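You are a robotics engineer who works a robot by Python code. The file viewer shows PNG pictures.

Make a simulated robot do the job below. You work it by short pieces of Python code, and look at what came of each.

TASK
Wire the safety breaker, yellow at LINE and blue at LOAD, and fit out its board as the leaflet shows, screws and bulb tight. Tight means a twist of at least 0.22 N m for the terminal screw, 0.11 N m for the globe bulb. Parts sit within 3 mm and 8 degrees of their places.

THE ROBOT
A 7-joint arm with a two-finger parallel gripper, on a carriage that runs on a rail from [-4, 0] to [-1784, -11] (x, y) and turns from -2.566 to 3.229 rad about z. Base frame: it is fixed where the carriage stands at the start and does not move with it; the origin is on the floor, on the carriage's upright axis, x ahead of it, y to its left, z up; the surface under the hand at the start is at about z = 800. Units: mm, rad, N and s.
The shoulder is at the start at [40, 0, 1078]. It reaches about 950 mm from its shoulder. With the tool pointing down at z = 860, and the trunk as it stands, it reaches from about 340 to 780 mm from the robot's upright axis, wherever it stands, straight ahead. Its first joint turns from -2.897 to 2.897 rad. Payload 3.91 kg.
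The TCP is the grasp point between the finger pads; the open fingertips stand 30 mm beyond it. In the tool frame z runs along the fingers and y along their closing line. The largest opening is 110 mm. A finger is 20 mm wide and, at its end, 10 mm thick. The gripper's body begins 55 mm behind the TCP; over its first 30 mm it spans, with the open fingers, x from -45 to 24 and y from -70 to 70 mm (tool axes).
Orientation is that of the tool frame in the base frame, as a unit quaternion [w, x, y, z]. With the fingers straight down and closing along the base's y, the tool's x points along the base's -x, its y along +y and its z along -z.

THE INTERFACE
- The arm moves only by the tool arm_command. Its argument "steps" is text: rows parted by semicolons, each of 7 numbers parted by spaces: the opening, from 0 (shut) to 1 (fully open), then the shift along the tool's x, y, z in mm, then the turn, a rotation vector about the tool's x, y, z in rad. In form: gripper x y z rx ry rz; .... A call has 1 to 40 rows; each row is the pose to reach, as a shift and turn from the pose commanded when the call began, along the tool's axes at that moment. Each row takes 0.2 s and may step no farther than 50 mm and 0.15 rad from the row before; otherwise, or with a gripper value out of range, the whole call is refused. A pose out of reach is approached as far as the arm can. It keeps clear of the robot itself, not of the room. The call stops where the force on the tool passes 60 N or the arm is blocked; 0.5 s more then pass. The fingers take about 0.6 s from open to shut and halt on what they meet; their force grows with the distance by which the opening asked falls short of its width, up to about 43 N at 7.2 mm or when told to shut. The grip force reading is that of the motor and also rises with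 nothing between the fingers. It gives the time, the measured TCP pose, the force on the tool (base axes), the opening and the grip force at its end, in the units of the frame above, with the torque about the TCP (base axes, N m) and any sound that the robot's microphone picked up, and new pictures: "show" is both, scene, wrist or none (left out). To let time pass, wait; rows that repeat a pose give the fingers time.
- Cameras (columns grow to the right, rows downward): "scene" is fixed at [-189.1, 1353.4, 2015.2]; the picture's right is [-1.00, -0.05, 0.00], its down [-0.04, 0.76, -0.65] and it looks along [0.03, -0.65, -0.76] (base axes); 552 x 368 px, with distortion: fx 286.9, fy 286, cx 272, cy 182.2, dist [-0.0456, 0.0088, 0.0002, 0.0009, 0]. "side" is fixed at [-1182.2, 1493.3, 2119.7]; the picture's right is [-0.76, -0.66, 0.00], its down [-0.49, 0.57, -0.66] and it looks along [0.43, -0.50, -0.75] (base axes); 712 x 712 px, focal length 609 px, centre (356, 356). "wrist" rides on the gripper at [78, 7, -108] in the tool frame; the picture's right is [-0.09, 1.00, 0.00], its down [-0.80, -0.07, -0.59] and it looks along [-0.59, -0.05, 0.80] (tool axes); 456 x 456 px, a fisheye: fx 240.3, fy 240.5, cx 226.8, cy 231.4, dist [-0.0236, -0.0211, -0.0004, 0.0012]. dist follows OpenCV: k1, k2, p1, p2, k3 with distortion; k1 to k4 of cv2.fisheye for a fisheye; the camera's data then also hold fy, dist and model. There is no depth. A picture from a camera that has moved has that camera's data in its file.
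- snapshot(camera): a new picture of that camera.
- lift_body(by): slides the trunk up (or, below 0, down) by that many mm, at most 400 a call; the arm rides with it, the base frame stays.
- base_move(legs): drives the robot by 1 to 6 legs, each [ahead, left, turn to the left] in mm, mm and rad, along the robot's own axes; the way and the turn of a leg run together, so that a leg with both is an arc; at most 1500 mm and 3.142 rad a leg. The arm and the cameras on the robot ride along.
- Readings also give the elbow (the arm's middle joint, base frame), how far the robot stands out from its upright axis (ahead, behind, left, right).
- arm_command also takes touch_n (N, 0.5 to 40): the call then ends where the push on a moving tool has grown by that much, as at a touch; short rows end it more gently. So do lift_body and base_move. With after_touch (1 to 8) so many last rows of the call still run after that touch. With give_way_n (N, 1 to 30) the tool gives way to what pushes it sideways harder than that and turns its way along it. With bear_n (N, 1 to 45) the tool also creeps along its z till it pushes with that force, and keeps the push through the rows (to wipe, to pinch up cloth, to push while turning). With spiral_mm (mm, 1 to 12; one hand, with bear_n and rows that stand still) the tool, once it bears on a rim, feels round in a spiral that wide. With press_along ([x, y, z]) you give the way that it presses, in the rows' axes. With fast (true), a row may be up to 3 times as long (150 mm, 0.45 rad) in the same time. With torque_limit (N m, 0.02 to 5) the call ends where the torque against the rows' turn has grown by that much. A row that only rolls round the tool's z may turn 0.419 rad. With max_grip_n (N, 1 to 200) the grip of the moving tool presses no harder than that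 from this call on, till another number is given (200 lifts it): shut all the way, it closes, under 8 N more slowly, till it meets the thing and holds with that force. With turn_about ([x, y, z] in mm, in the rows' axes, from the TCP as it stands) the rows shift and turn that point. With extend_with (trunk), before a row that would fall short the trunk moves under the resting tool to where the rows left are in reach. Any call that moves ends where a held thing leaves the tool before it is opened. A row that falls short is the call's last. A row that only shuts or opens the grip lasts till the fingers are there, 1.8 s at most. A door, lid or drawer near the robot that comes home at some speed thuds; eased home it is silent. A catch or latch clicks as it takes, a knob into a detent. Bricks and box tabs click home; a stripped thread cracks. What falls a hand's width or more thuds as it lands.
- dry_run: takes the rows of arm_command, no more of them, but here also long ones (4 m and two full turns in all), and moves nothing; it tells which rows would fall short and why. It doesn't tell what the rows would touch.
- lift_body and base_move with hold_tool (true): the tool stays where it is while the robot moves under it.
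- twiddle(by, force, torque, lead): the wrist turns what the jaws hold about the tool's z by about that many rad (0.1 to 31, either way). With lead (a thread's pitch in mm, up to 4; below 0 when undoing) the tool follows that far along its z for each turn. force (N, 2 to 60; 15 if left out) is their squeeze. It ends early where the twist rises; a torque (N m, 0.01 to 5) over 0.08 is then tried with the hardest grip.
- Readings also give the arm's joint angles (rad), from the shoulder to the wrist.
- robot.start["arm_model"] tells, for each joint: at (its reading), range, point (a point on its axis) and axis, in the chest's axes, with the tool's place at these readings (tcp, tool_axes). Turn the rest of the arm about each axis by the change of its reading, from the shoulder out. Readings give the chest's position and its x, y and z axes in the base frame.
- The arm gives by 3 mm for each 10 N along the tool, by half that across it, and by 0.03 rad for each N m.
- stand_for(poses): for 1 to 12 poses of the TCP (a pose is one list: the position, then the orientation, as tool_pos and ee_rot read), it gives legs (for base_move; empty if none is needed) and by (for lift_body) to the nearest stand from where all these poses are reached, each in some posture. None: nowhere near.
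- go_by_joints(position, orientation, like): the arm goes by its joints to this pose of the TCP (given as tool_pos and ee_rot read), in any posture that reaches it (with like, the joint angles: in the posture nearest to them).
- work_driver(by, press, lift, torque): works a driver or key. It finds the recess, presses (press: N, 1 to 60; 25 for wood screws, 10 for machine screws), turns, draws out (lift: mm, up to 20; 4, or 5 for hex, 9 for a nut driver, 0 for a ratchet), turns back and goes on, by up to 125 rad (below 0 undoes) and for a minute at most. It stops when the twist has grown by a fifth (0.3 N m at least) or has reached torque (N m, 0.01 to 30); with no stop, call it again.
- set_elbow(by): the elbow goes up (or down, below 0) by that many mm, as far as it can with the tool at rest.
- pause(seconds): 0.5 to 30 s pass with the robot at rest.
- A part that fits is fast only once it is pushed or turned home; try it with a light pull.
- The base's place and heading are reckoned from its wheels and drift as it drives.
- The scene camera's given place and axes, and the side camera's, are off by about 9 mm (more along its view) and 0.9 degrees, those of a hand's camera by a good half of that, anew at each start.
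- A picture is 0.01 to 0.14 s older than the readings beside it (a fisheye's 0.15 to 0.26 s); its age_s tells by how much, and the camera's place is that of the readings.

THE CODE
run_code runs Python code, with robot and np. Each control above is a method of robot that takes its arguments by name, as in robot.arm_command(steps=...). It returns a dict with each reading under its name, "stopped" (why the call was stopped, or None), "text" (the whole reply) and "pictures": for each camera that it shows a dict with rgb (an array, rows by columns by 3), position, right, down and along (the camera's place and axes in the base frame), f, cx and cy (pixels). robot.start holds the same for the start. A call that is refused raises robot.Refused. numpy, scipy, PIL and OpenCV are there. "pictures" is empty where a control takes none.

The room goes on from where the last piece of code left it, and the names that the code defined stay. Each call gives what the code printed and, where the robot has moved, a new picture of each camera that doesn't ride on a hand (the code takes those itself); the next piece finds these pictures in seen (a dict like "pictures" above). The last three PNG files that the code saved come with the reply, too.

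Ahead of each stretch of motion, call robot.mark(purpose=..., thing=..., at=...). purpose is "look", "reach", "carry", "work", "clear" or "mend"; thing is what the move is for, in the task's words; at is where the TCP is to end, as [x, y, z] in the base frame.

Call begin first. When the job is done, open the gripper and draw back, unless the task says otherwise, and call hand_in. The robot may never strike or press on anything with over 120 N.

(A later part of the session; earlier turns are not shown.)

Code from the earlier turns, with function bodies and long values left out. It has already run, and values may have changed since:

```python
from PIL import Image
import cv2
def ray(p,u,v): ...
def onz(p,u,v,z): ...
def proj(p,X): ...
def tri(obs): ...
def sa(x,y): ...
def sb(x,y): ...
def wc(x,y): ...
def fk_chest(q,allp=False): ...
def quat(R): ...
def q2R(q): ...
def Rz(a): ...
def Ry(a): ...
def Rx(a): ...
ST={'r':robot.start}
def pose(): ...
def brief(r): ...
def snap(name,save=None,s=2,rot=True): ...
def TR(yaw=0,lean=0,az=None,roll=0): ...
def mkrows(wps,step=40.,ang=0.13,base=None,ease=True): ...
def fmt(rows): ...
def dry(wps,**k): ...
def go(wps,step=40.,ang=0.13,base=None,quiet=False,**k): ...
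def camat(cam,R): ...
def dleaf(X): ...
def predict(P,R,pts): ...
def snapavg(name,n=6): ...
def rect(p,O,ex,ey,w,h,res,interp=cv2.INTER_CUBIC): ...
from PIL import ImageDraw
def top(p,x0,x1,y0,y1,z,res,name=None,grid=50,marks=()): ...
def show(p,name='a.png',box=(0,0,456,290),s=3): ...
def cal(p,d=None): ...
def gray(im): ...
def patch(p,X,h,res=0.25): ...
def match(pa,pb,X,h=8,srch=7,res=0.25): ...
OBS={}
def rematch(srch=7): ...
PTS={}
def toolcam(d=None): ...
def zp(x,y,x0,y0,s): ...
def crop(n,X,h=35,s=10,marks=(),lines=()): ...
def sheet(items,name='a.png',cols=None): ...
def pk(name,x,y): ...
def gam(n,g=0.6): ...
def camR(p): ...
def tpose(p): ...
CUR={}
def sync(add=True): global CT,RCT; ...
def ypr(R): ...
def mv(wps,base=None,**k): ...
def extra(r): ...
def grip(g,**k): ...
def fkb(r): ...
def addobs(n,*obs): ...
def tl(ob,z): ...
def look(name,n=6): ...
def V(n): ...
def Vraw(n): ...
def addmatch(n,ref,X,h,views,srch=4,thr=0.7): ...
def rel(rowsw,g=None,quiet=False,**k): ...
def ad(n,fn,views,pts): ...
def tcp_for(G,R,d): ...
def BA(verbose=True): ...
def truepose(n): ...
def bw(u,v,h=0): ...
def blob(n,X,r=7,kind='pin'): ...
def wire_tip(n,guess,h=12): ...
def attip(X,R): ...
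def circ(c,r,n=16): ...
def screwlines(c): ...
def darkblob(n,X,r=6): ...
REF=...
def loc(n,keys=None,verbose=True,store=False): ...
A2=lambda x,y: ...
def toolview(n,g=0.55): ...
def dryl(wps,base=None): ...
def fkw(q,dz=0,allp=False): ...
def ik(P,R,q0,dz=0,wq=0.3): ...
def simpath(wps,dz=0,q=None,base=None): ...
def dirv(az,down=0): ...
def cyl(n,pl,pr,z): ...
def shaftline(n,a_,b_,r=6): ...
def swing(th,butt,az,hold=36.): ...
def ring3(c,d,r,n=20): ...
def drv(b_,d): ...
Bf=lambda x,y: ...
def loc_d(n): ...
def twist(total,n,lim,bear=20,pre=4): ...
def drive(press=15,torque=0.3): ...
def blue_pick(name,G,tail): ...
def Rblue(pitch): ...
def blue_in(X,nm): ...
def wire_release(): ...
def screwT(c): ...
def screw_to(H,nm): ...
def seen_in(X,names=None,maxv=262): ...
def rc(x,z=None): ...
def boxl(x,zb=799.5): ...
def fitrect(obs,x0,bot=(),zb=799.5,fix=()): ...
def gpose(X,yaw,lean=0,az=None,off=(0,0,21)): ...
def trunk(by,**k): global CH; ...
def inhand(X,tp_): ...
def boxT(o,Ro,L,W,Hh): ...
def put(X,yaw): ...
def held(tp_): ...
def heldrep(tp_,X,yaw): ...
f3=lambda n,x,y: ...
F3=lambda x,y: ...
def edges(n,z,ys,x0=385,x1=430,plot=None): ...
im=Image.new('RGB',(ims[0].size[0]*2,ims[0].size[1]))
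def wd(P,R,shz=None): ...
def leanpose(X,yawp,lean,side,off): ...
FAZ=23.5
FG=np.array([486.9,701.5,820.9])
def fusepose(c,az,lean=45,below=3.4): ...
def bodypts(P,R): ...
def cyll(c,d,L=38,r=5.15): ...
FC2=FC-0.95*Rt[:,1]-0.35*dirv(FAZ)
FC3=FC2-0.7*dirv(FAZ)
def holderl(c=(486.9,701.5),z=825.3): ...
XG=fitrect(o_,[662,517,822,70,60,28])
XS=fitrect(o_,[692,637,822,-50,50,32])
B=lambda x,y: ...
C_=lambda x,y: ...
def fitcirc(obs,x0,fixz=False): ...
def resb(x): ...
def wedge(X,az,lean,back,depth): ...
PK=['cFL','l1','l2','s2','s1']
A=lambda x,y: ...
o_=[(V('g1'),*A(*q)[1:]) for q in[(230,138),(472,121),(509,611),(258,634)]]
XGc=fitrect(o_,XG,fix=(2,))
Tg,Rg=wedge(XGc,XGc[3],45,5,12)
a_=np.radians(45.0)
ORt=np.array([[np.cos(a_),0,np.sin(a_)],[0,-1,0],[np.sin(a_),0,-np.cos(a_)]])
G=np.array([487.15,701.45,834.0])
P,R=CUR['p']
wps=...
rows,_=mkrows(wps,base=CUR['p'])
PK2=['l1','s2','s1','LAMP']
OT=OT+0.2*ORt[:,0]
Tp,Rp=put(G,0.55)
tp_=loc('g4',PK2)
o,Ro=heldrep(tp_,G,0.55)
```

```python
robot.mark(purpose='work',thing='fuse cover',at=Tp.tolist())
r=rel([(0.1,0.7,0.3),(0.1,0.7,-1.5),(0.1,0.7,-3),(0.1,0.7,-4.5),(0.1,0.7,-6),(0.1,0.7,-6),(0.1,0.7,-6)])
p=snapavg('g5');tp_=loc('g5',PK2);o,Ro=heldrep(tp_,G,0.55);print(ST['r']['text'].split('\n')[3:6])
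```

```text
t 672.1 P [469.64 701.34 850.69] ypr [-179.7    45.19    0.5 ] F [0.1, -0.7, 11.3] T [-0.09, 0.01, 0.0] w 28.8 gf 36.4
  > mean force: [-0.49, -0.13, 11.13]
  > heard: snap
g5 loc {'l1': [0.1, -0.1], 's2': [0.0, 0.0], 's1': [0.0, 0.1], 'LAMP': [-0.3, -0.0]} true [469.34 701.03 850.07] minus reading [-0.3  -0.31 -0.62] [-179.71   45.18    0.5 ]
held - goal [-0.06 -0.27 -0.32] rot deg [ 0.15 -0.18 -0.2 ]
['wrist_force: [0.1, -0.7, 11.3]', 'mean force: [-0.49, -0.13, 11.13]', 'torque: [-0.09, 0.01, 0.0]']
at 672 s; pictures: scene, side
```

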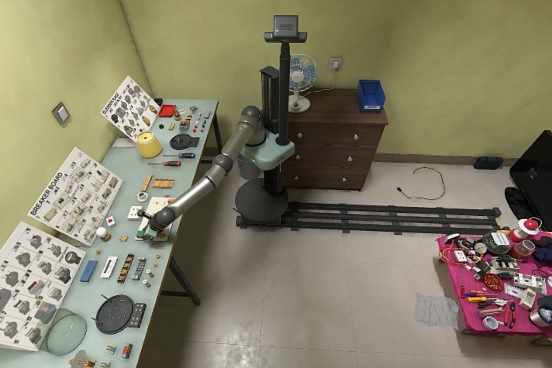

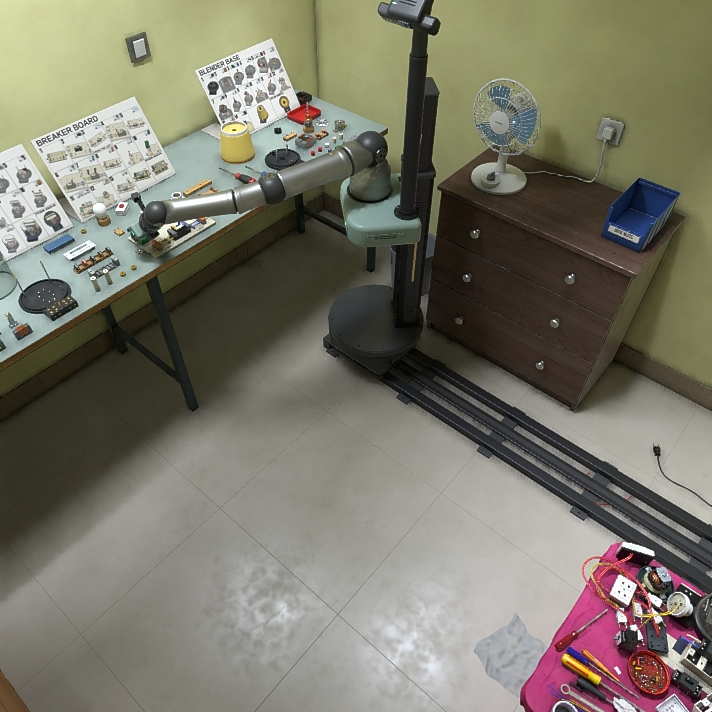

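```python
import matplotlib
def prof(n,z,y0=701.5,dy=(-3.2,-2.4,2.4,3.2),xs=np.arange(460,515,0.05)):
    p=V(n);pr=[]
    for d in dy:
        uv=proj(p,np.stack([xs,y0+d+(xs-487)*0.0096,np.full_like(xs,z)],1)).astype(np.float32);pr.append(cv2.remap(p['rgb'],uv[None,:,0],uv[None,:,1],cv2.INTER_CUBIC)[0].astype(float))
    return xs,np.mean(pr,0)
im=Image.new('RGB',(1100,600),'white');d=ImageDraw.Draw(im)
for n,c in(('f5','red'),('f7','blue'),('f8','green'),('f9','black')):
    xs,pr=prof(n,826.5);g=pr.mean(1);d.line([((x-460)*20,600-v*2.2) for x,v in zip(xs,g)],fill=c)
    from scipy.ndimage import gaussian_filter1d as gf
    gg=np.gradient(gf(g,6));f=lambda a,b,s:round(xs[np.argmax(s*gg*((xs>a)&(xs<b)))],2)
    print(n,'near cap/body',f(474,480,1),'body/far cap',f(494,500,-1),'stops',f(463,468,-1),f(505,510,1))
im.save('a.png')
# the fuse on the table, for the size of its white part
for n,c in(('f1',FC2-0.35*dirv(FAZ)),('f2',FC3)):
    p=V(n);ss=np.arange(-25,25,0.05);pr=[]
    for dd in(-3.2,-2.4,2.4,3.2):
        uv=proj(p,c+[0,0,4.3]+ss[:,None]*dirv(FAZ)+dd*dirv(FAZ+90)).astype(np.float32);pr.append(cv2.remap(p['rgb'],uv[None,:,0],uv[None,:,1],cv2.INTER_CUBIC)[0].astype(float).mean(1))
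    gg=np.gradient(gf(np.mean(pr,0),6));a1=ss[np.argmax(gg*((ss>-13)&(ss<-7)))];b1=ss[np.argmax(-gg*((ss>7)&(ss<13)))];print(n,a1,b1,b1-a1)
```

```text
Traceback (most recent call last):
  File "code177", line 1, in <module>
    import matplotlib
ModuleNotFoundError: No module named 'matplotlib'
at 672 s; pictures: none, as the robot has not moved
```

```python
from scipy.ndimage import gaussian_filter1d as gf
def prof(n,z,y0=701.5,dy=(-3.2,-2.4,2.4,3.2),xs=np.arange(460,515,0.05)):
    p=V(n);pr=[]
    for d in dy:
        uv=proj(p,np.stack([xs,y0+d+(xs-487)*0.0096,np.full_like(xs,z)],1)).astype(np.float32);pr.append(cv2.remap(p['rgb'],uv[None,:,0],uv[None,:,1],cv2.INTER_CUBIC)[0].astype(float))
    return xs,np.mean(pr,0)
im=Image.new('RGB',(1100,600),'white');d=ImageDraw.Draw(im)
for n,c in(('f5','red'),('f7','blue'),('f8','green'),('f9','black')):
    xs,pr=prof(n,826.5);g=pr.mean(1);d.line([((x-460)*20,600-v*2.2) for x,v in zip(xs,g)],fill=c)
    gg=np.gradient(gf(g,6));f=lambda a,b,s:round(xs[np.argmax(s*gg*((xs>a)&(xs<b)))],2)
    print(n,'near cap/body',f(474,480,1),'body/far cap',f(494,500,-1),'stops',f(463,468,-1),f(505,510,1))
im.save('a.png')
for n,c in(('f1',FC2),('f2',FC3)):
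    p=V(n);ss=np.arange(-25,25,0.05);pr=[]
    for dd in(-3.2,-2.4,2.4,3.2):
        uv=proj(p,c+[0,0,4.3]+ss[:,None]*dirv(FAZ)+dd*dirv(FAZ+90)).astype(np.float32);pr.append(cv2.remap(p['rgb'],uv[None,:,0],uv[None,:,1],cv2.INTER_CUBIC)[0].astype(float).mean(1))
    gg=np.gradient(gf(np.mean(pr,0),6));a1=ss[np.argmax(gg*((ss>-13)&(ss<-7)))];b1=ss[np.argmax(-gg*((ss>7)&(ss<13)))];print(n,a1,b1,b1-a1)
```

```text
f5 near cap/body 477.55 body/far cap 496.9 stops 466.15 507.35
f7 near cap/body 477.75 body/far cap 497.0 stops 466.2 507.5
f8 near cap/body 477.9 body/far cap 497.35 stops 466.15 507.7
f9 near cap/body 477.15 body/far cap 496.6 stops 466.05 507.5
f1 -10.099999999999788 9.300000000000487 19.400000000000276
f2 -10.299999999999791 9.350000000000492 19.650000000000283
at 672 s; pictures: a.png
```

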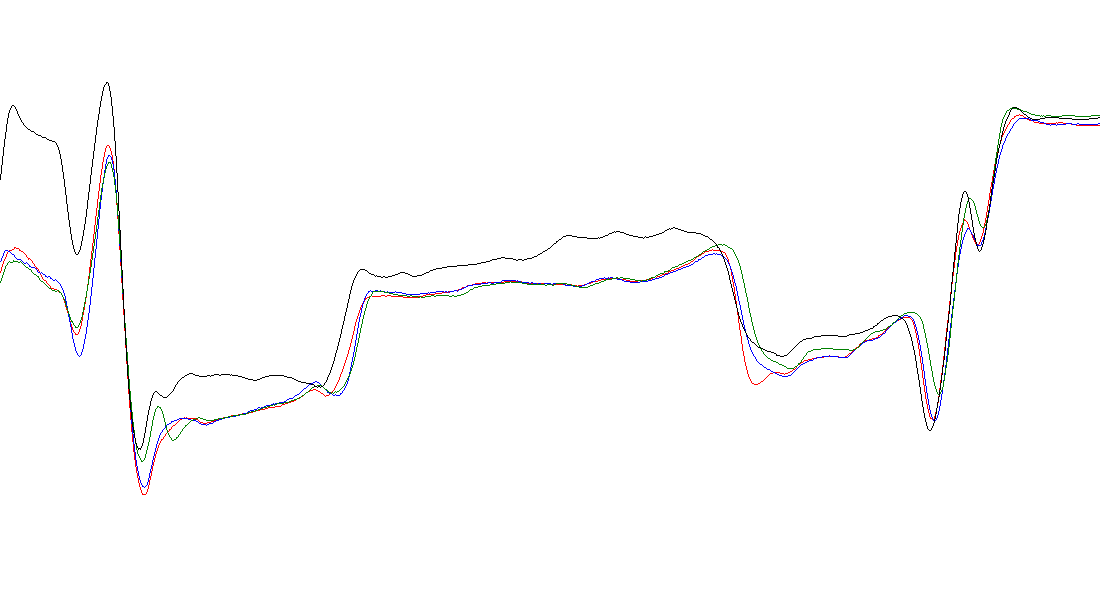

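```python
robot.mark(purpose='clear',thing='fuse cover',at=(CUR['p'][0]+[0,0,40]).tolist())
rel([(0,0,3),(0,0,5.5)])
grip(0.35)
P,R=CUR['p']
mv([(P+[0,0,16],R,0.37,16),(P+[4,-4,40],R,0.42)])
p=snapavg('g6',3)
XS[2]=821.5;XS[4:]=[52,32];SAZ=XS[3]+90
Ts,Rs=wedge(XS,SAZ,45,6,10.5);GS=np.array([487.35,659.6,833.6]);Tq,Rq=wedge(GS,90.55,45,6,10.5)
print(wd(Ts,Rs),wd(Tq,Rq),bodypts(Ts,Rs)[[0,2]],bodypts(Tq,Rq)[[0,2]])
wps=[([580,655,895],TR(202,45,22),0.57),(Ts+[-8,-4,42],Rs,0.57),(Ts+[0,0,28],Rs,0.57),(Ts+[0,0,15],Rs,0.57,13)]
simpath(wps+[(Ts,Rs),(Ts+[0,0,50],Rs),(Tq+[0,0,40],Rq),(Tq,Rq)])
dryl(wps+[(Ts,Rs),(Ts+[0,0,50],Rs),(Tq+[0,0,40],Rq),(Tq,Rq)])
robot.mark(purpose='reach',thing='light switch',at=Ts.tolist())
mv(wps)
p=look('h1');tp_=loc('h1',['cFL']);print(tp_[0]-Ts,ST['r']['joint angles'])
sheet([(gam('h1',1.1),XS[:3],dict(h=60,s=6)),(gam('h1',1.1),XS[:3],dict(h=60,s=6,lines=boxl(XS)))],'a.png');show(V('h1'),'b.png');show(V('g6'),'c.png')
```

```text
t 672.7 P [469.73 701.35 850.65] ypr [-179.69   45.09    0.51] F [-0.9, 0.6, 1.7] T [-0.02, -0.05, -0.01] w 28.8 gf 36.5
t 673.3 P [469.9  700.4  848.33] ypr [-179.14   45.06    0.85] F [-0.7, 0.1, -0.9] T [-0.01, -0.01, 0.03] w 38.2 gf 0.0
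  > mean force: [0.0, 0.32, 0.61]
t 674.2 P [473.67 697.15 890.13] err [-0.22  0.75  1.8 ] rot err [3.26 0.83 1.17] ypr [-179.15   45.02    1.1 ] F [-0.1, 0.1, -0.7] T [-0.04, -0.03, 0.02] w 46.1 gf 0.1
(np.float64(734.9360269065927), np.float64(984.4532934250601)) (np.float64(657.1150702960639), np.float64(996.55329342506)) [[574.15 634.27 846.57]
 [660.74 524.26 846.57]] [[418.22 568.29 858.67]
 [558.22 569.64 858.67]]
[580. 655. 895.] q [-0.47  1.42 -1.21  0.82 -2.11 -0.65  0.26] err 0.0 elbow [ 157.  385. 1081.] wrist [ 446.  601. 1040.]
[665.01 619.   881.5 ] q [-0.18  1.39 -0.95  0.66 -1.96 -0.59 -0.32] err 0.0 elbow [ 250.  335. 1082.] wrist [ 551.  529. 1026.]
[673.01 623.   867.5 ] q [-0.13  1.45 -0.97  0.54 -1.98 -0.61 -0.24] err 0.0 elbow [ 266.  326. 1059.] wrist [ 559.  533. 1012.]
[673.01 623.   854.5 ] q [-0.13  1.47 -0.97  0.53 -1.97 -0.6  -0.24] err 0.0 elbow [ 267.  326. 1051.] wrist [559. 533. 999.]
[673.01 623.   839.5 ] q [-0.12  1.5  -0.97  0.52 -1.97 -0.58 -0.24] err 0.0 elbow [ 269.  324. 1042.] wrist [559. 533. 984.]
[673.01 623.   889.5 ] q [-0.14  1.42 -0.98  0.55 -1.99 -0.64 -0.24] err 0.0 elbow [ 265.  326. 1071.] wrist [ 559.  533. 1034.]
[487.54 639.67 891.6 ] q [-0.19  1.04 -0.46  1.19 -1.7  -0.84 -1.67] err 0.0 elbow [ 218.  317. 1198.] wrist [ 489.  495. 1037.]
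[487.54 639.67 851.6 ] q [-0.18  1.1  -0.43  1.18 -1.65 -0.81 -1.74] err 0.0 elbow [ 226.  323. 1177.] wrist [489. 495. 997.]
8 rows: every row is in reach
t 676.2 P [673.36 621.35 854.89] err [ 0.35 -1.65  0.39] rot err [-0.48  0.31 -5.4 ] ypr [-142.1    44.97   37.88] F [0.2, -0.4, -0.3] T [0.01, -0.02, 0.0] w 63.2 gf 0.0
h1 loc {} true [673.37 621.56 854.69] minus reading [0. 0. 0.] [-142.1    44.97   37.89]
[ 0.36 -1.44 15.19] [-0.136, 1.473, -0.977, 0.543, -1.963, -0.593, -0.244]
at 677 s; pictures: scene, side, a.png, b.png, c.png
```

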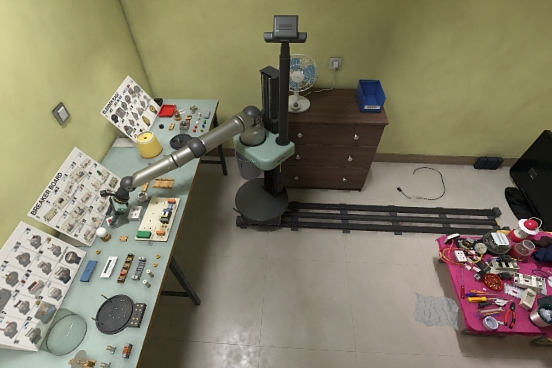

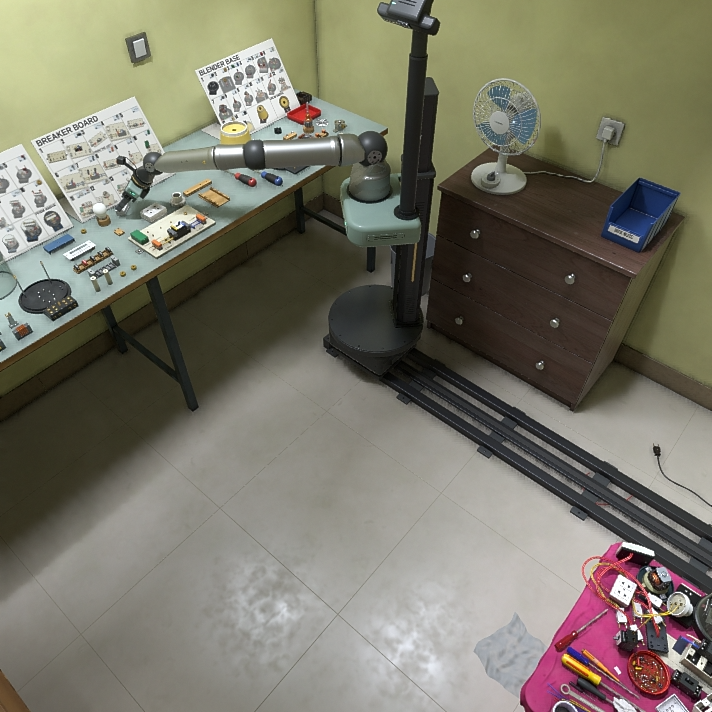

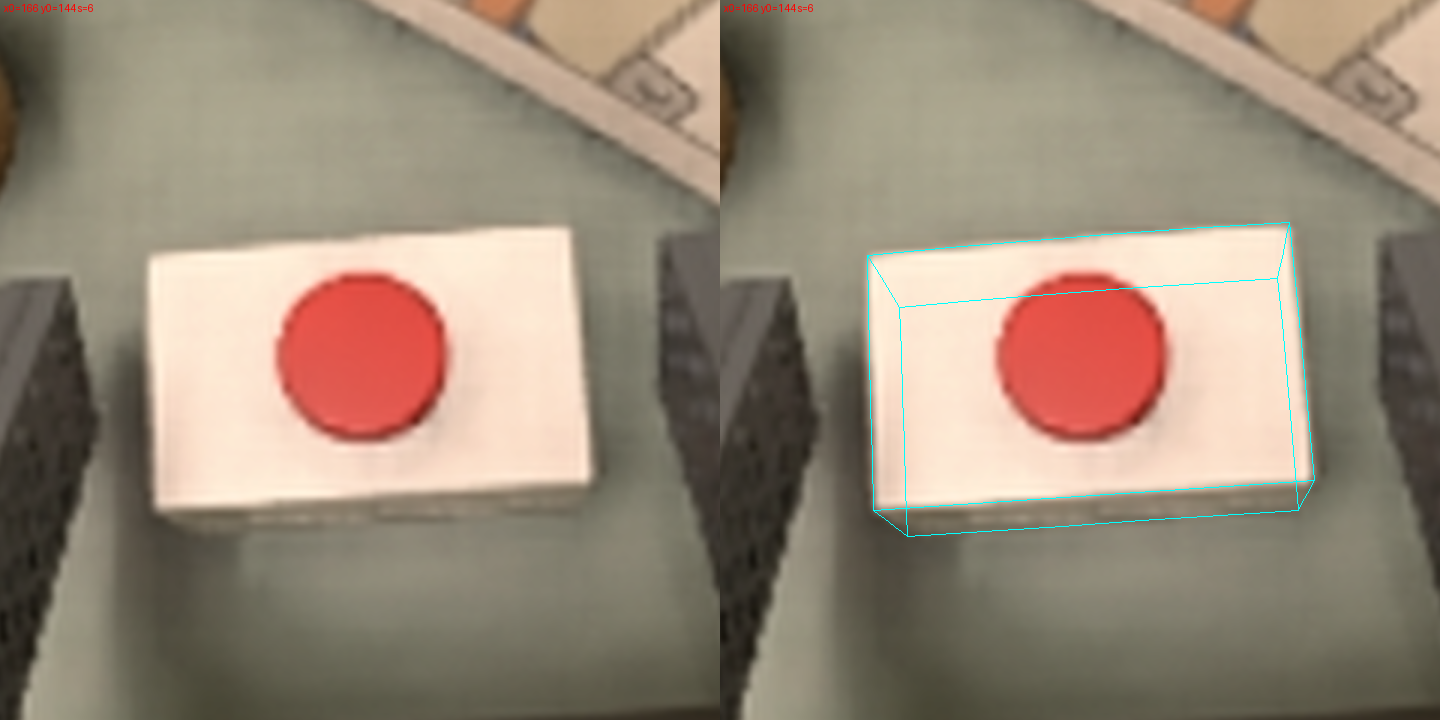

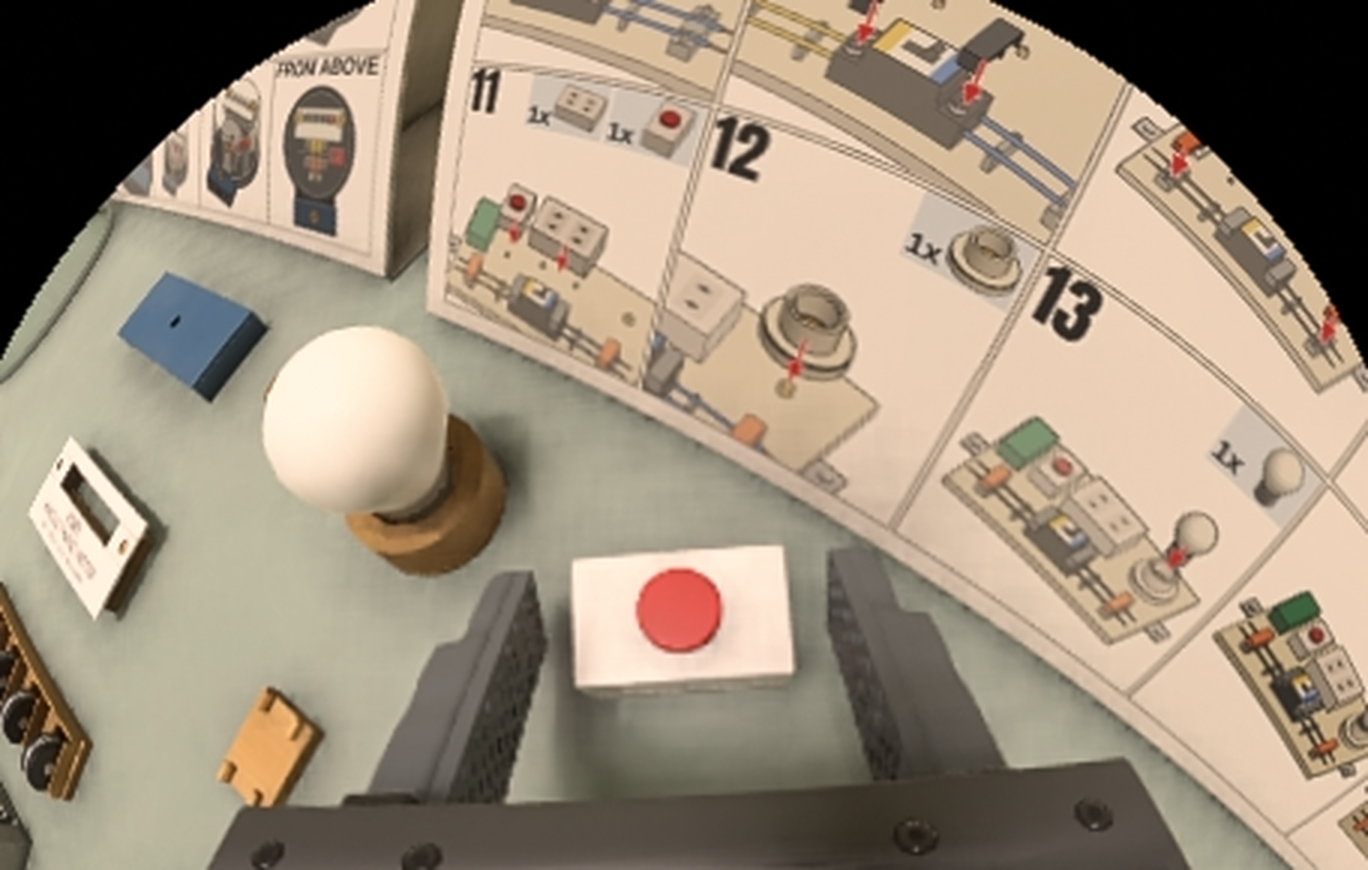

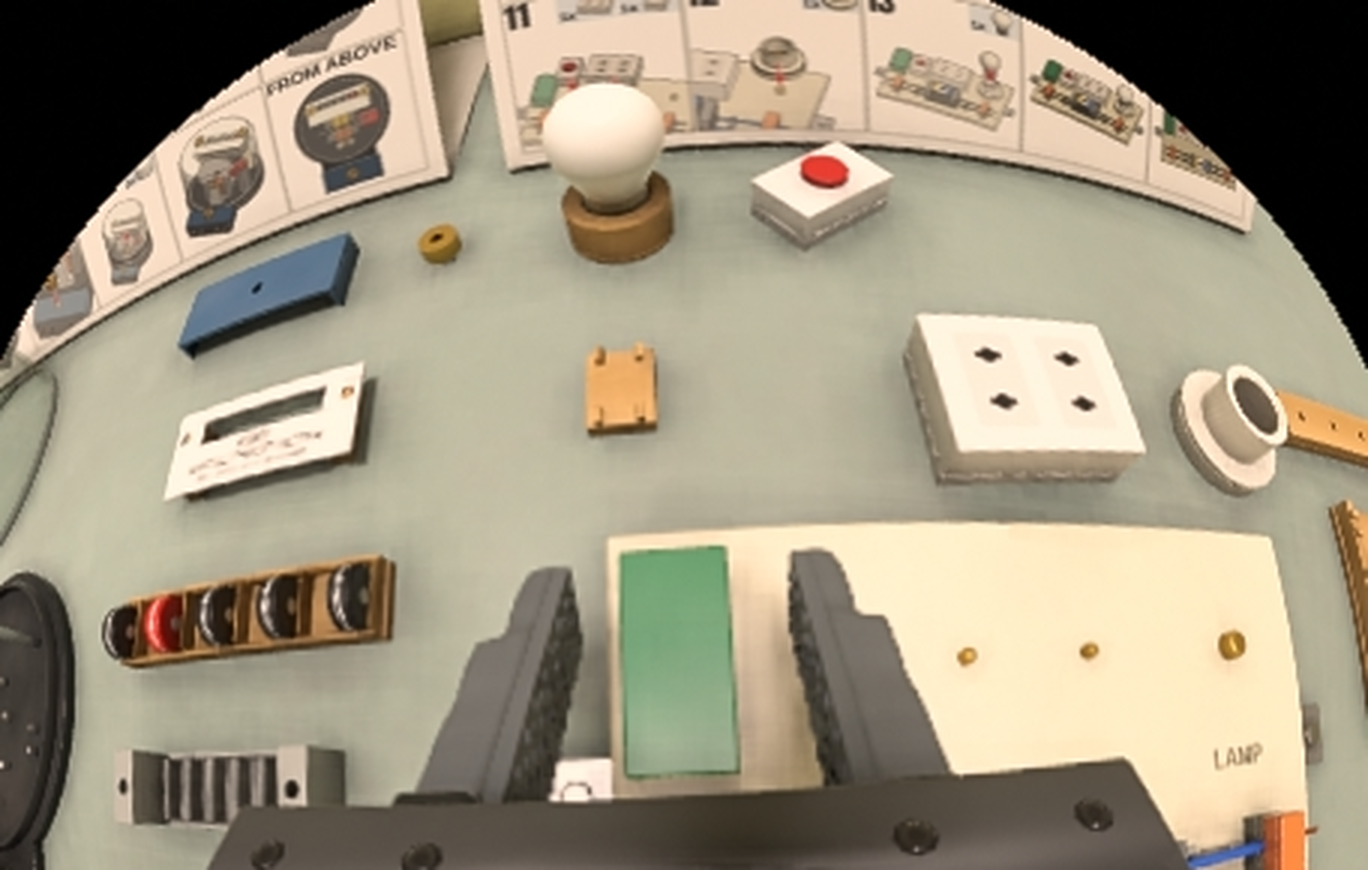

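```python
A=lambda x,y:pk('a.png',x,y)
XSc=fitrect([(V('h1'),*A(*q)[1:]) for q in[(148,254),(571,226),(594,481),(155,511)]],XS,fix=(2,))
Ts,Rs=wedge(XSc,XSc[3]+90,45,6,10.5)
mv([(Ts+[0,0,6],Rs),(Ts,Rs,None,6)])
grip(0.39)
p=look('h2');tp_=CUR['p']=truepose('h2');Pt,Rt=tp_
OT,ORt=inhand(XSc,tp_);print(OT,ORt)
OT[1]=0
sheet([(toolview('h2',1.1),OT,dict(h=60,s=6)),(toolview('h2',1.1),OT,dict(h=60,s=6,lines=boxT(OT,ORt,52,32,22)))],'a.png')
```

```text
[688.64 635.19 821.5  -52.08  51.92  31.93] rms px 0.14660930678270612 max 0.2138655314285245
t 677.5 P [673.21 623.72 839.52] err [0.3  0.78 0.02] rot err [ 0.96  0.07 -1.19] ypr [-142.17   45.03   37.89] F [-0.6, 0.0, 0.6] T [0.03, 0.01, 0.02] w 63.2 gf 0.0
t 678.2 P [673.18 623.72 839.52] ypr [-142.17   45.02   37.9 ] F [0.4, -0.4, 0.0] T [-0.01, -0.01, 0.0] w 50.5 gf 42.1
  > mean force: [0.15, 0.34, -0.12]
[ 0.87  0.49 26.22] [[ 0.    0.71  0.71]
 [ 1.   -0.   -0.  ]
 [ 0.    0.71 -0.71]]
at 679 s; pictures: scene, side, a.png
```

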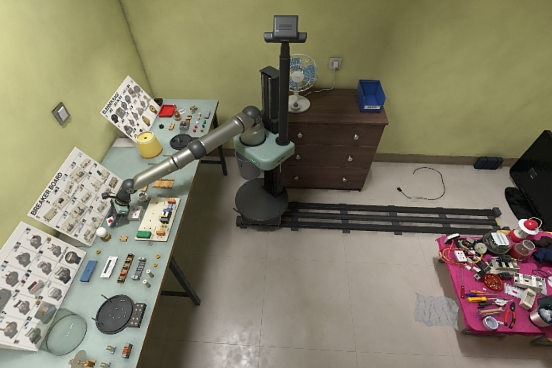

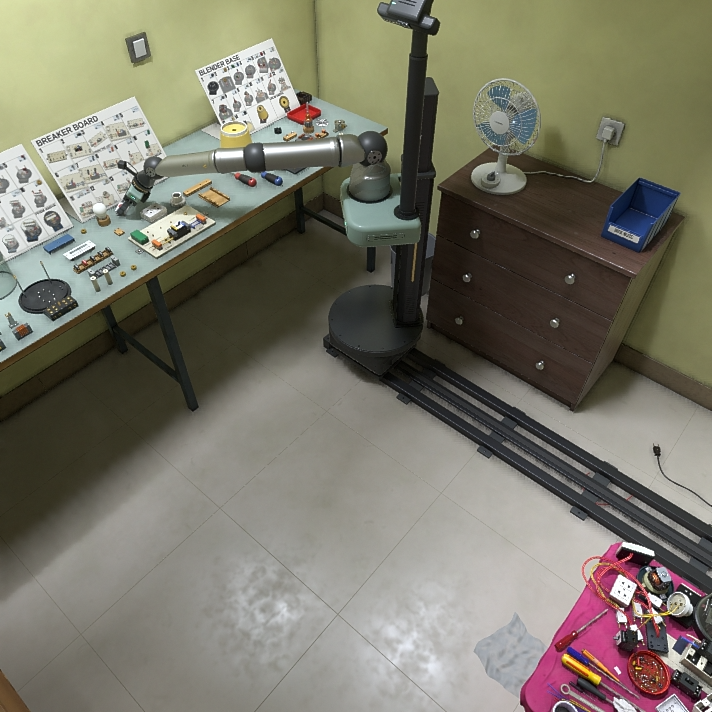

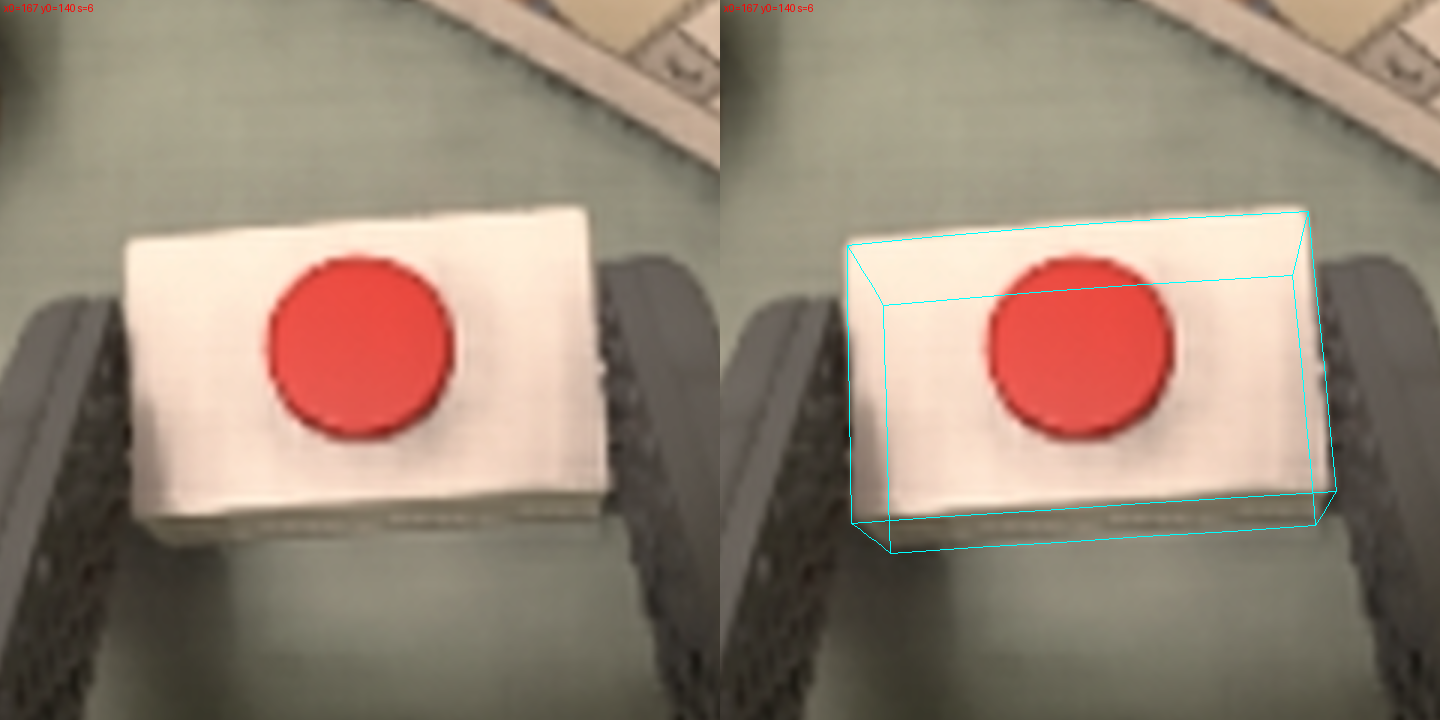

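```python
OT=OT+0.4*ORt[:,1];OT[1]=-0.1
SAVE=CUR['p']
loc('k11',['l1','cFL'],verbose=True);loc('g6',['s1','s2','cFL','LAMP'])
def newmark(k,ref,uv3,z,h,others):
    uv=zp(*uv3,0,0,3);ob=[(V(ref),*uv)];X=onz(V(ref),*uv,z)
    for it in range(2):
        ob=[(V(ref),*uv)];sc=[]
        for n in others:
            c,s_=match(V(ref),V(n),X,h,3.5);sc.append(round(float(s_),2))
            if s_>0.8:ob.append((V(n),*c))
        X3,e=tri(ob);X=onz(V(ref),*uv,X3[2])
    PTS[k]=X3;OBS[k]={ref:proj(V(ref),X3)*0+uv};REF[k]=(ref,h);print(k,X3,sc,e)
newmark('earL','k8',(851,393),805.5,10,['c3','c4','k10','k11','e8'])
newmark('FUSE','k8',(847,520),811.8,11,['c3','c4','k10','c5','e8'])
newmark('disc','k8',(594,176),809,9,['k10','k11','e8'])
CUR['p']=SAVE
```

```text
k11 loc {'l1': [-0.1, -0.1]} true [412.7  680.77 892.05] minus reading [-3.01  0.46 -0.34] [-89.26  16.2   90.64]
g6 loc {'s1': [-0.3, 0.2], 's2': [-0.1, 0.1], 'cFL': [0.3, -0.2]} true [472.93 697.29 888.02] minus reading [-0.75  0.14 -2.12] [-179.19   45.      1.09]
earL [452.26 735.94 802.79] [0.94, 0.94, 0.97, 0.86, 0.36] [[-0.1, -0.3], [-0.3, -0.1], [-0.2, -0.2], [-0.1, 0.0], [0.6, 0.5]]
FUSE [446.89 702.87 817.2 ] [0.71, 0.71, 0.95, 0.71, 0.0] [[-0.0, -0.2], [0.0, 0.2]]
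disc [388.05 804.9  802.04] [0.98, 0.98, 0.0] [[-0.6, -0.6], [-0.6, 0.1], [1.0, 0.4]]
at 679 s; pictures: none, as the robot has not moved
```

```python
a_=np.radians(45.0);ORt=np.array([[0,np.cos(a_),np.sin(a_)],[1,0,0],[0,np.sin(a_),-np.cos(a_)]])
G=np.array([487.37,659.55,833.7]);Tp,Rp=put(G,0.55);print(Tp,ypr(Rp))
P,R=CUR['p']
wps=[(P+[-3,-3,42],R,None,25),([580,612,892],Rz(np.radians(26))@R),(Tp+[14,-28,30],Rp),(Tp+[0,-24,18],Rp,None,12)]
rows,_=mkrows(wps,base=CUR['p']);print(robot.dry_run(steps=fmt(rows))['text'])
robot.mark(purpose='carry',thing='light switch',at=Tp.tolist())
mv(wps)
p=look('h3');tp_=loc('h3',['l1','l2','cFL']);o,Ro=heldrep(tp_,G,0.55);print(ST['r']['joint angles'])
show(V('h3'),'b.png')
```

```text
[487.66 640.   851.63] [-89.45  45.    90.55]
every row is in reach
t 681.5 P [485.83 616.47 868.89] err [-1.83  0.47 -0.74] rot err [-0.71 -0.64  3.31] ypr [-89.25  44.96  90.7 ] F [-0.5, 0.0, -0.2] T [-0.04, -0.02, 0.02] w 50.5 gf 42.7
h3 loc {'cFL': [0.1, -0.0]} true [487.39 616.45 868.95] minus reading [ 1.56 -0.05  0.07] [-89.28  44.93  90.66]
held - goal [ -0.3  -23.57  17.3 ] rot deg [-0.07 -0.05  0.15]
[-0.136, 1.016, -0.37, 1.281, -1.689, -0.787, -1.794]
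at 682 s; pictures: scene, side, b.png
```

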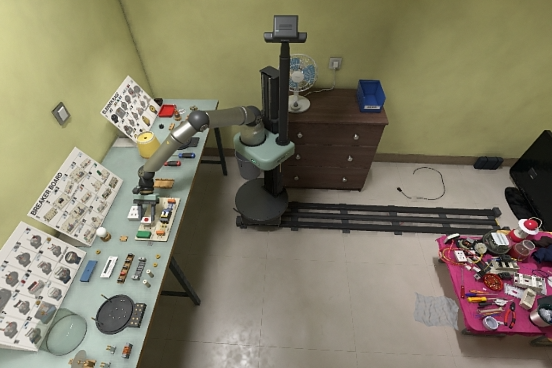

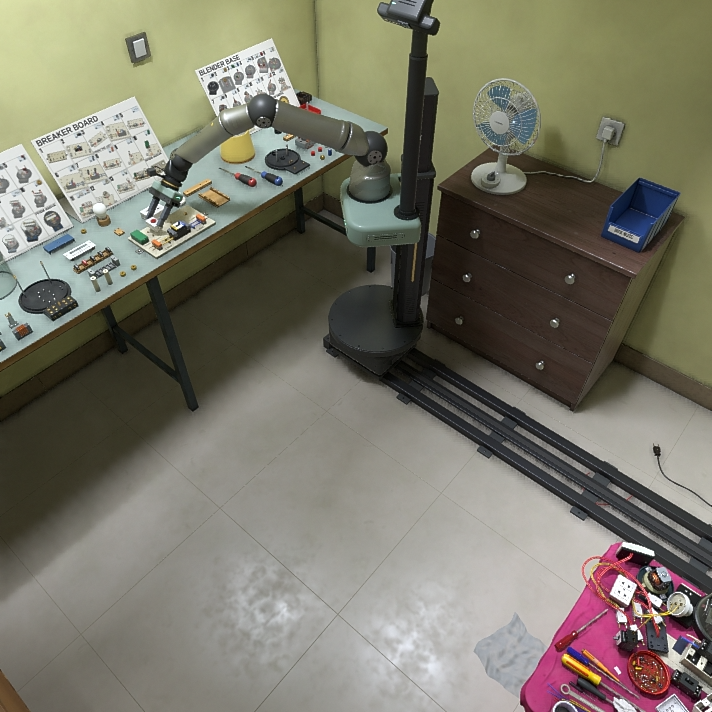

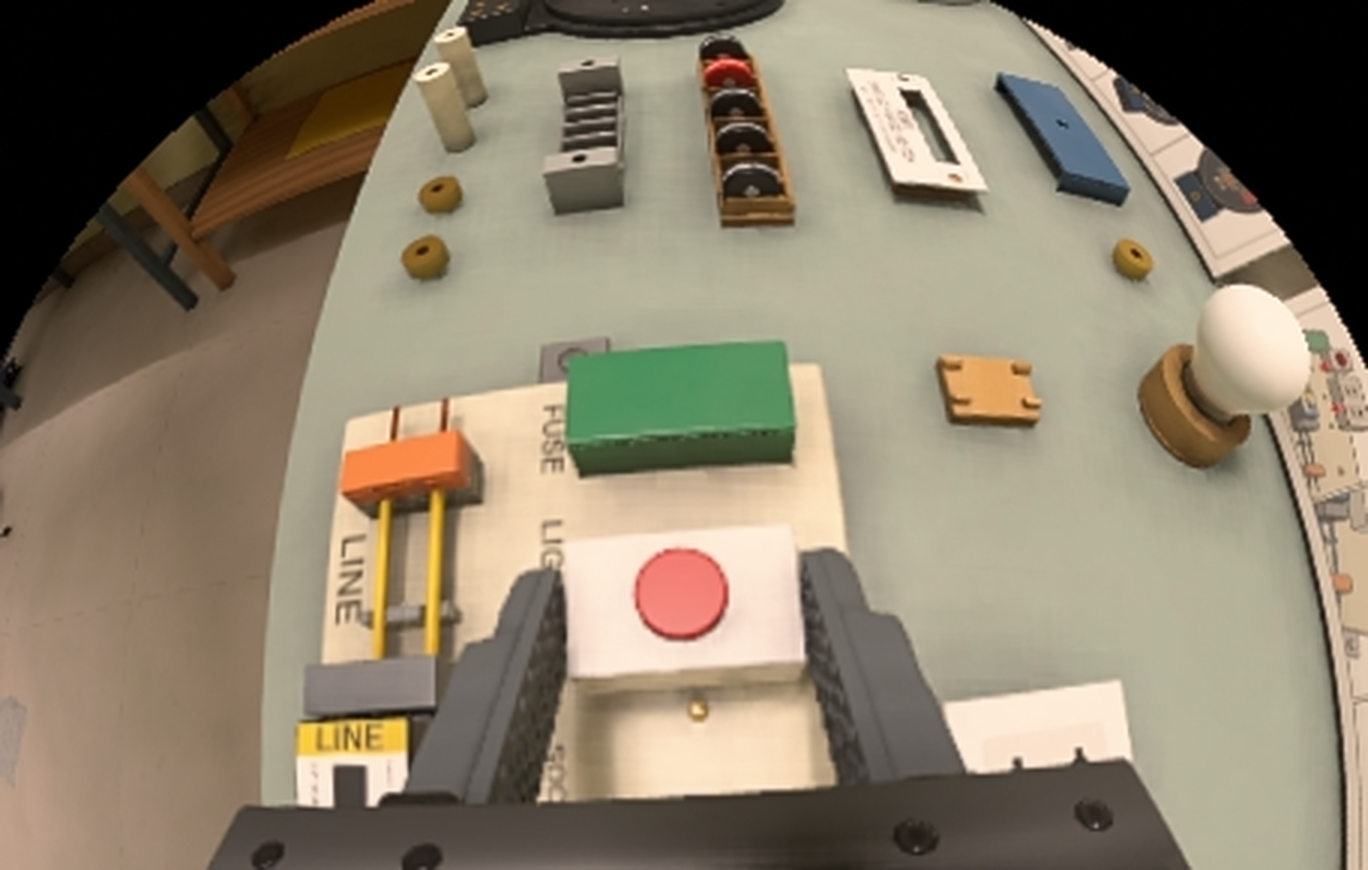

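```python
PTS['FUSE']=onz(V('k8'),*OBS['FUSE']['k8'],811.8)
def mark_from(k,ref,uv3,z,h):
    uv=zp(*uv3,0,0,3);PTS[k]=onz(V(ref),*uv,z);OBS[k]={ref:uv};REF[k]=(ref,h)
mark_from('LINE2','c8',(535,160),811.8,13);mark_from('cNL2','k8',(551,462),811.8,5);mark_from('cFL2','k8',(1119,450),811.8,5)
print({k:PTS[k] for k in('FUSE','LINE2','cNL2','cFL2','cNL','cFL')})
tp_=loc('h3',['s2','cFL2','cNL2','FUSE','LINE2']);o,Ro=heldrep(tp_,G,0.55)
F3=lambda x,y:(V('h3'),*zp(x,y,0,0,3))
sheet([(gam('h3',.8),[487,701,834],dict(h=50,s=7,lines=boxl([487.15,701.45,834,0.55,61.3,29.2],811.7))),(gam('h3',.8),[407,688,834],dict(h=35,s=10,lines=boxl([406.9,688.4,835.5,0.55,38,13.4],824.2)))],'a.png')
```

```text
{'FUSE': array([447.92, 702.09, 811.8 ]), 'LINE2': array([382.55, 662.36, 811.8 ]), 'cNL2': array([373.3 , 722.08, 811.8 ]), 'cFL2': array([530.93, 723.13, 811.8 ]), 'cNL': array([372.17, 723.39, 810.74]), 'cFL': array([531.75, 722.69, 812.07])}
h3 loc {'s2': [-0.3, 0.9], 'cFL2': [0.3, -0.1], 'cNL2': [-0.0, -0.3], 'LINE2': [0.2, -0.0]} true [487.   616.   869.57] minus reading [ 1.18 -0.51  0.69] [-89.31  44.93  90.62]
held - goal [ -0.68 -24.02  17.92] rot deg [-0.06 -0.04  0.12]
at 682 s; pictures: a.png
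```

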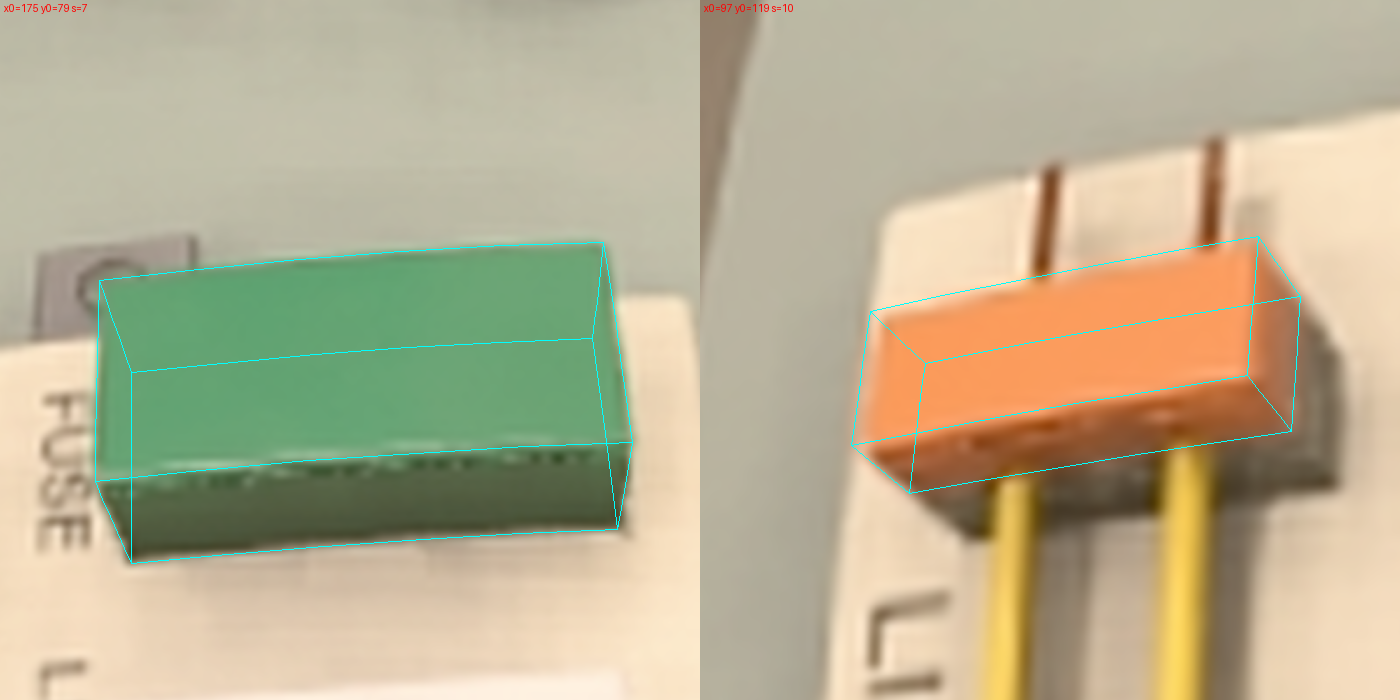

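```python
mark_from('gA','h3',(567,357),834,4);mark_from('gB','h3',(783,341),834,4);mark_from('LINE3','h3',(349,580),811.8,13);mark_from('cFL3','h3',(819,365),811.8,4);mark_from('cNL3','h3',(347,419),811.8,5);mark_from('crad','h3',(990,390),803.5,18)
HK=['gA','gB','LINE3','cFL3','cNL3','crad']
Tp,Rp=put(G,0.55)
mv([(Tp+[0,-6,15],Rp),(Tp+[0,0,9.5],Rp)])
p=look('h4');tp_=loc('h4',HK);o,Ro=heldrep(tp_,G,0.55)
r=mv([(Tp+[0,0,7.5],Rp),(Tp+[0,0,-3],Rp,None,1.5)],touch_n=4)
p=look('h5');tp_=loc('h5',HK);o,Ro=heldrep(tp_,G,0.55);print(ST['r']['text'].split('\n')[3:6])
sheet([(gam('h5',1.1),G,dict(h=60,s=6)),(gam('h5',1.1),G,dict(h=60,s=6,lines=boxT(o,Ro,52,32,22)))],'a.png')
```

```text
t 682.7 P [487.19 639.59 859.98] err [-0.47 -0.4  -1.15] rot err [-1.36 -1.37  0.54] ypr [-89.39  44.92  90.5 ] F [-0.2, -0.3, -0.4] T [0.02, 0.02, 0.01] w 50.5 gf 42.4
h4 loc {'gA': [-0.3, 3.0], 'gB': [0.3, -0.1], 'LINE3': [0.1, -0.1], 'cFL3': [0.1, -0.1], 'cNL3': [-0.0, 0.1], 'crad': [0.0, -0.2]} true [487.53 640.22 860.66] minus reading [0.54 0.71 0.57] [-89.34  44.95  90.52]
held - goal [-0.12  0.21  9.02] rot deg [-0.04 -0.11  0.07]
t 685.7 P [488.09 638.94 851.4 ] err [ 0.44 -1.06  2.77] rot err [-0.22 -3.14  1.64] ypr [-89.28  44.99  90.46] F [0.4, 0.6, 0.5] T [-0.03, -0.05, -0.03] w 50.5 gf 42.8
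  STOP: stopped in row 8: the force on the tool changed by as much as was asked; the commanded pose now lies on the row's line, as far along as the tool got
  > heard: snap
  > stopped in row 8: the force on the tool changed by as much as was asked; the commanded pose now lies on the row's line, as far along as the tool got
h5 loc {'gA': [-1.0, 1.8], 'gB': [0.2, 0.0], 'LINE3': [0.3, -0.2], 'cFL3': [-0.0, -0.2], 'cNL3': [0.0, 0.0], 'crad': [-0.1, -0.2]} true [487.72 639.99 850.91] minus reading [-0.45  1.03 -0.49] [-89.26  44.97  90.54]
held - goal [ 0.07 -0.01 -0.73] rot deg [-0.03 -0.14  0.13]
['wrist_force: [-1.1, 0.2, 0.5]', 'mean force: [-0.33, 0.21, 0.44]', 'torque: [0.01, -0.24, -0.01]']
at 686 s; pictures: scene, side, a.png
```

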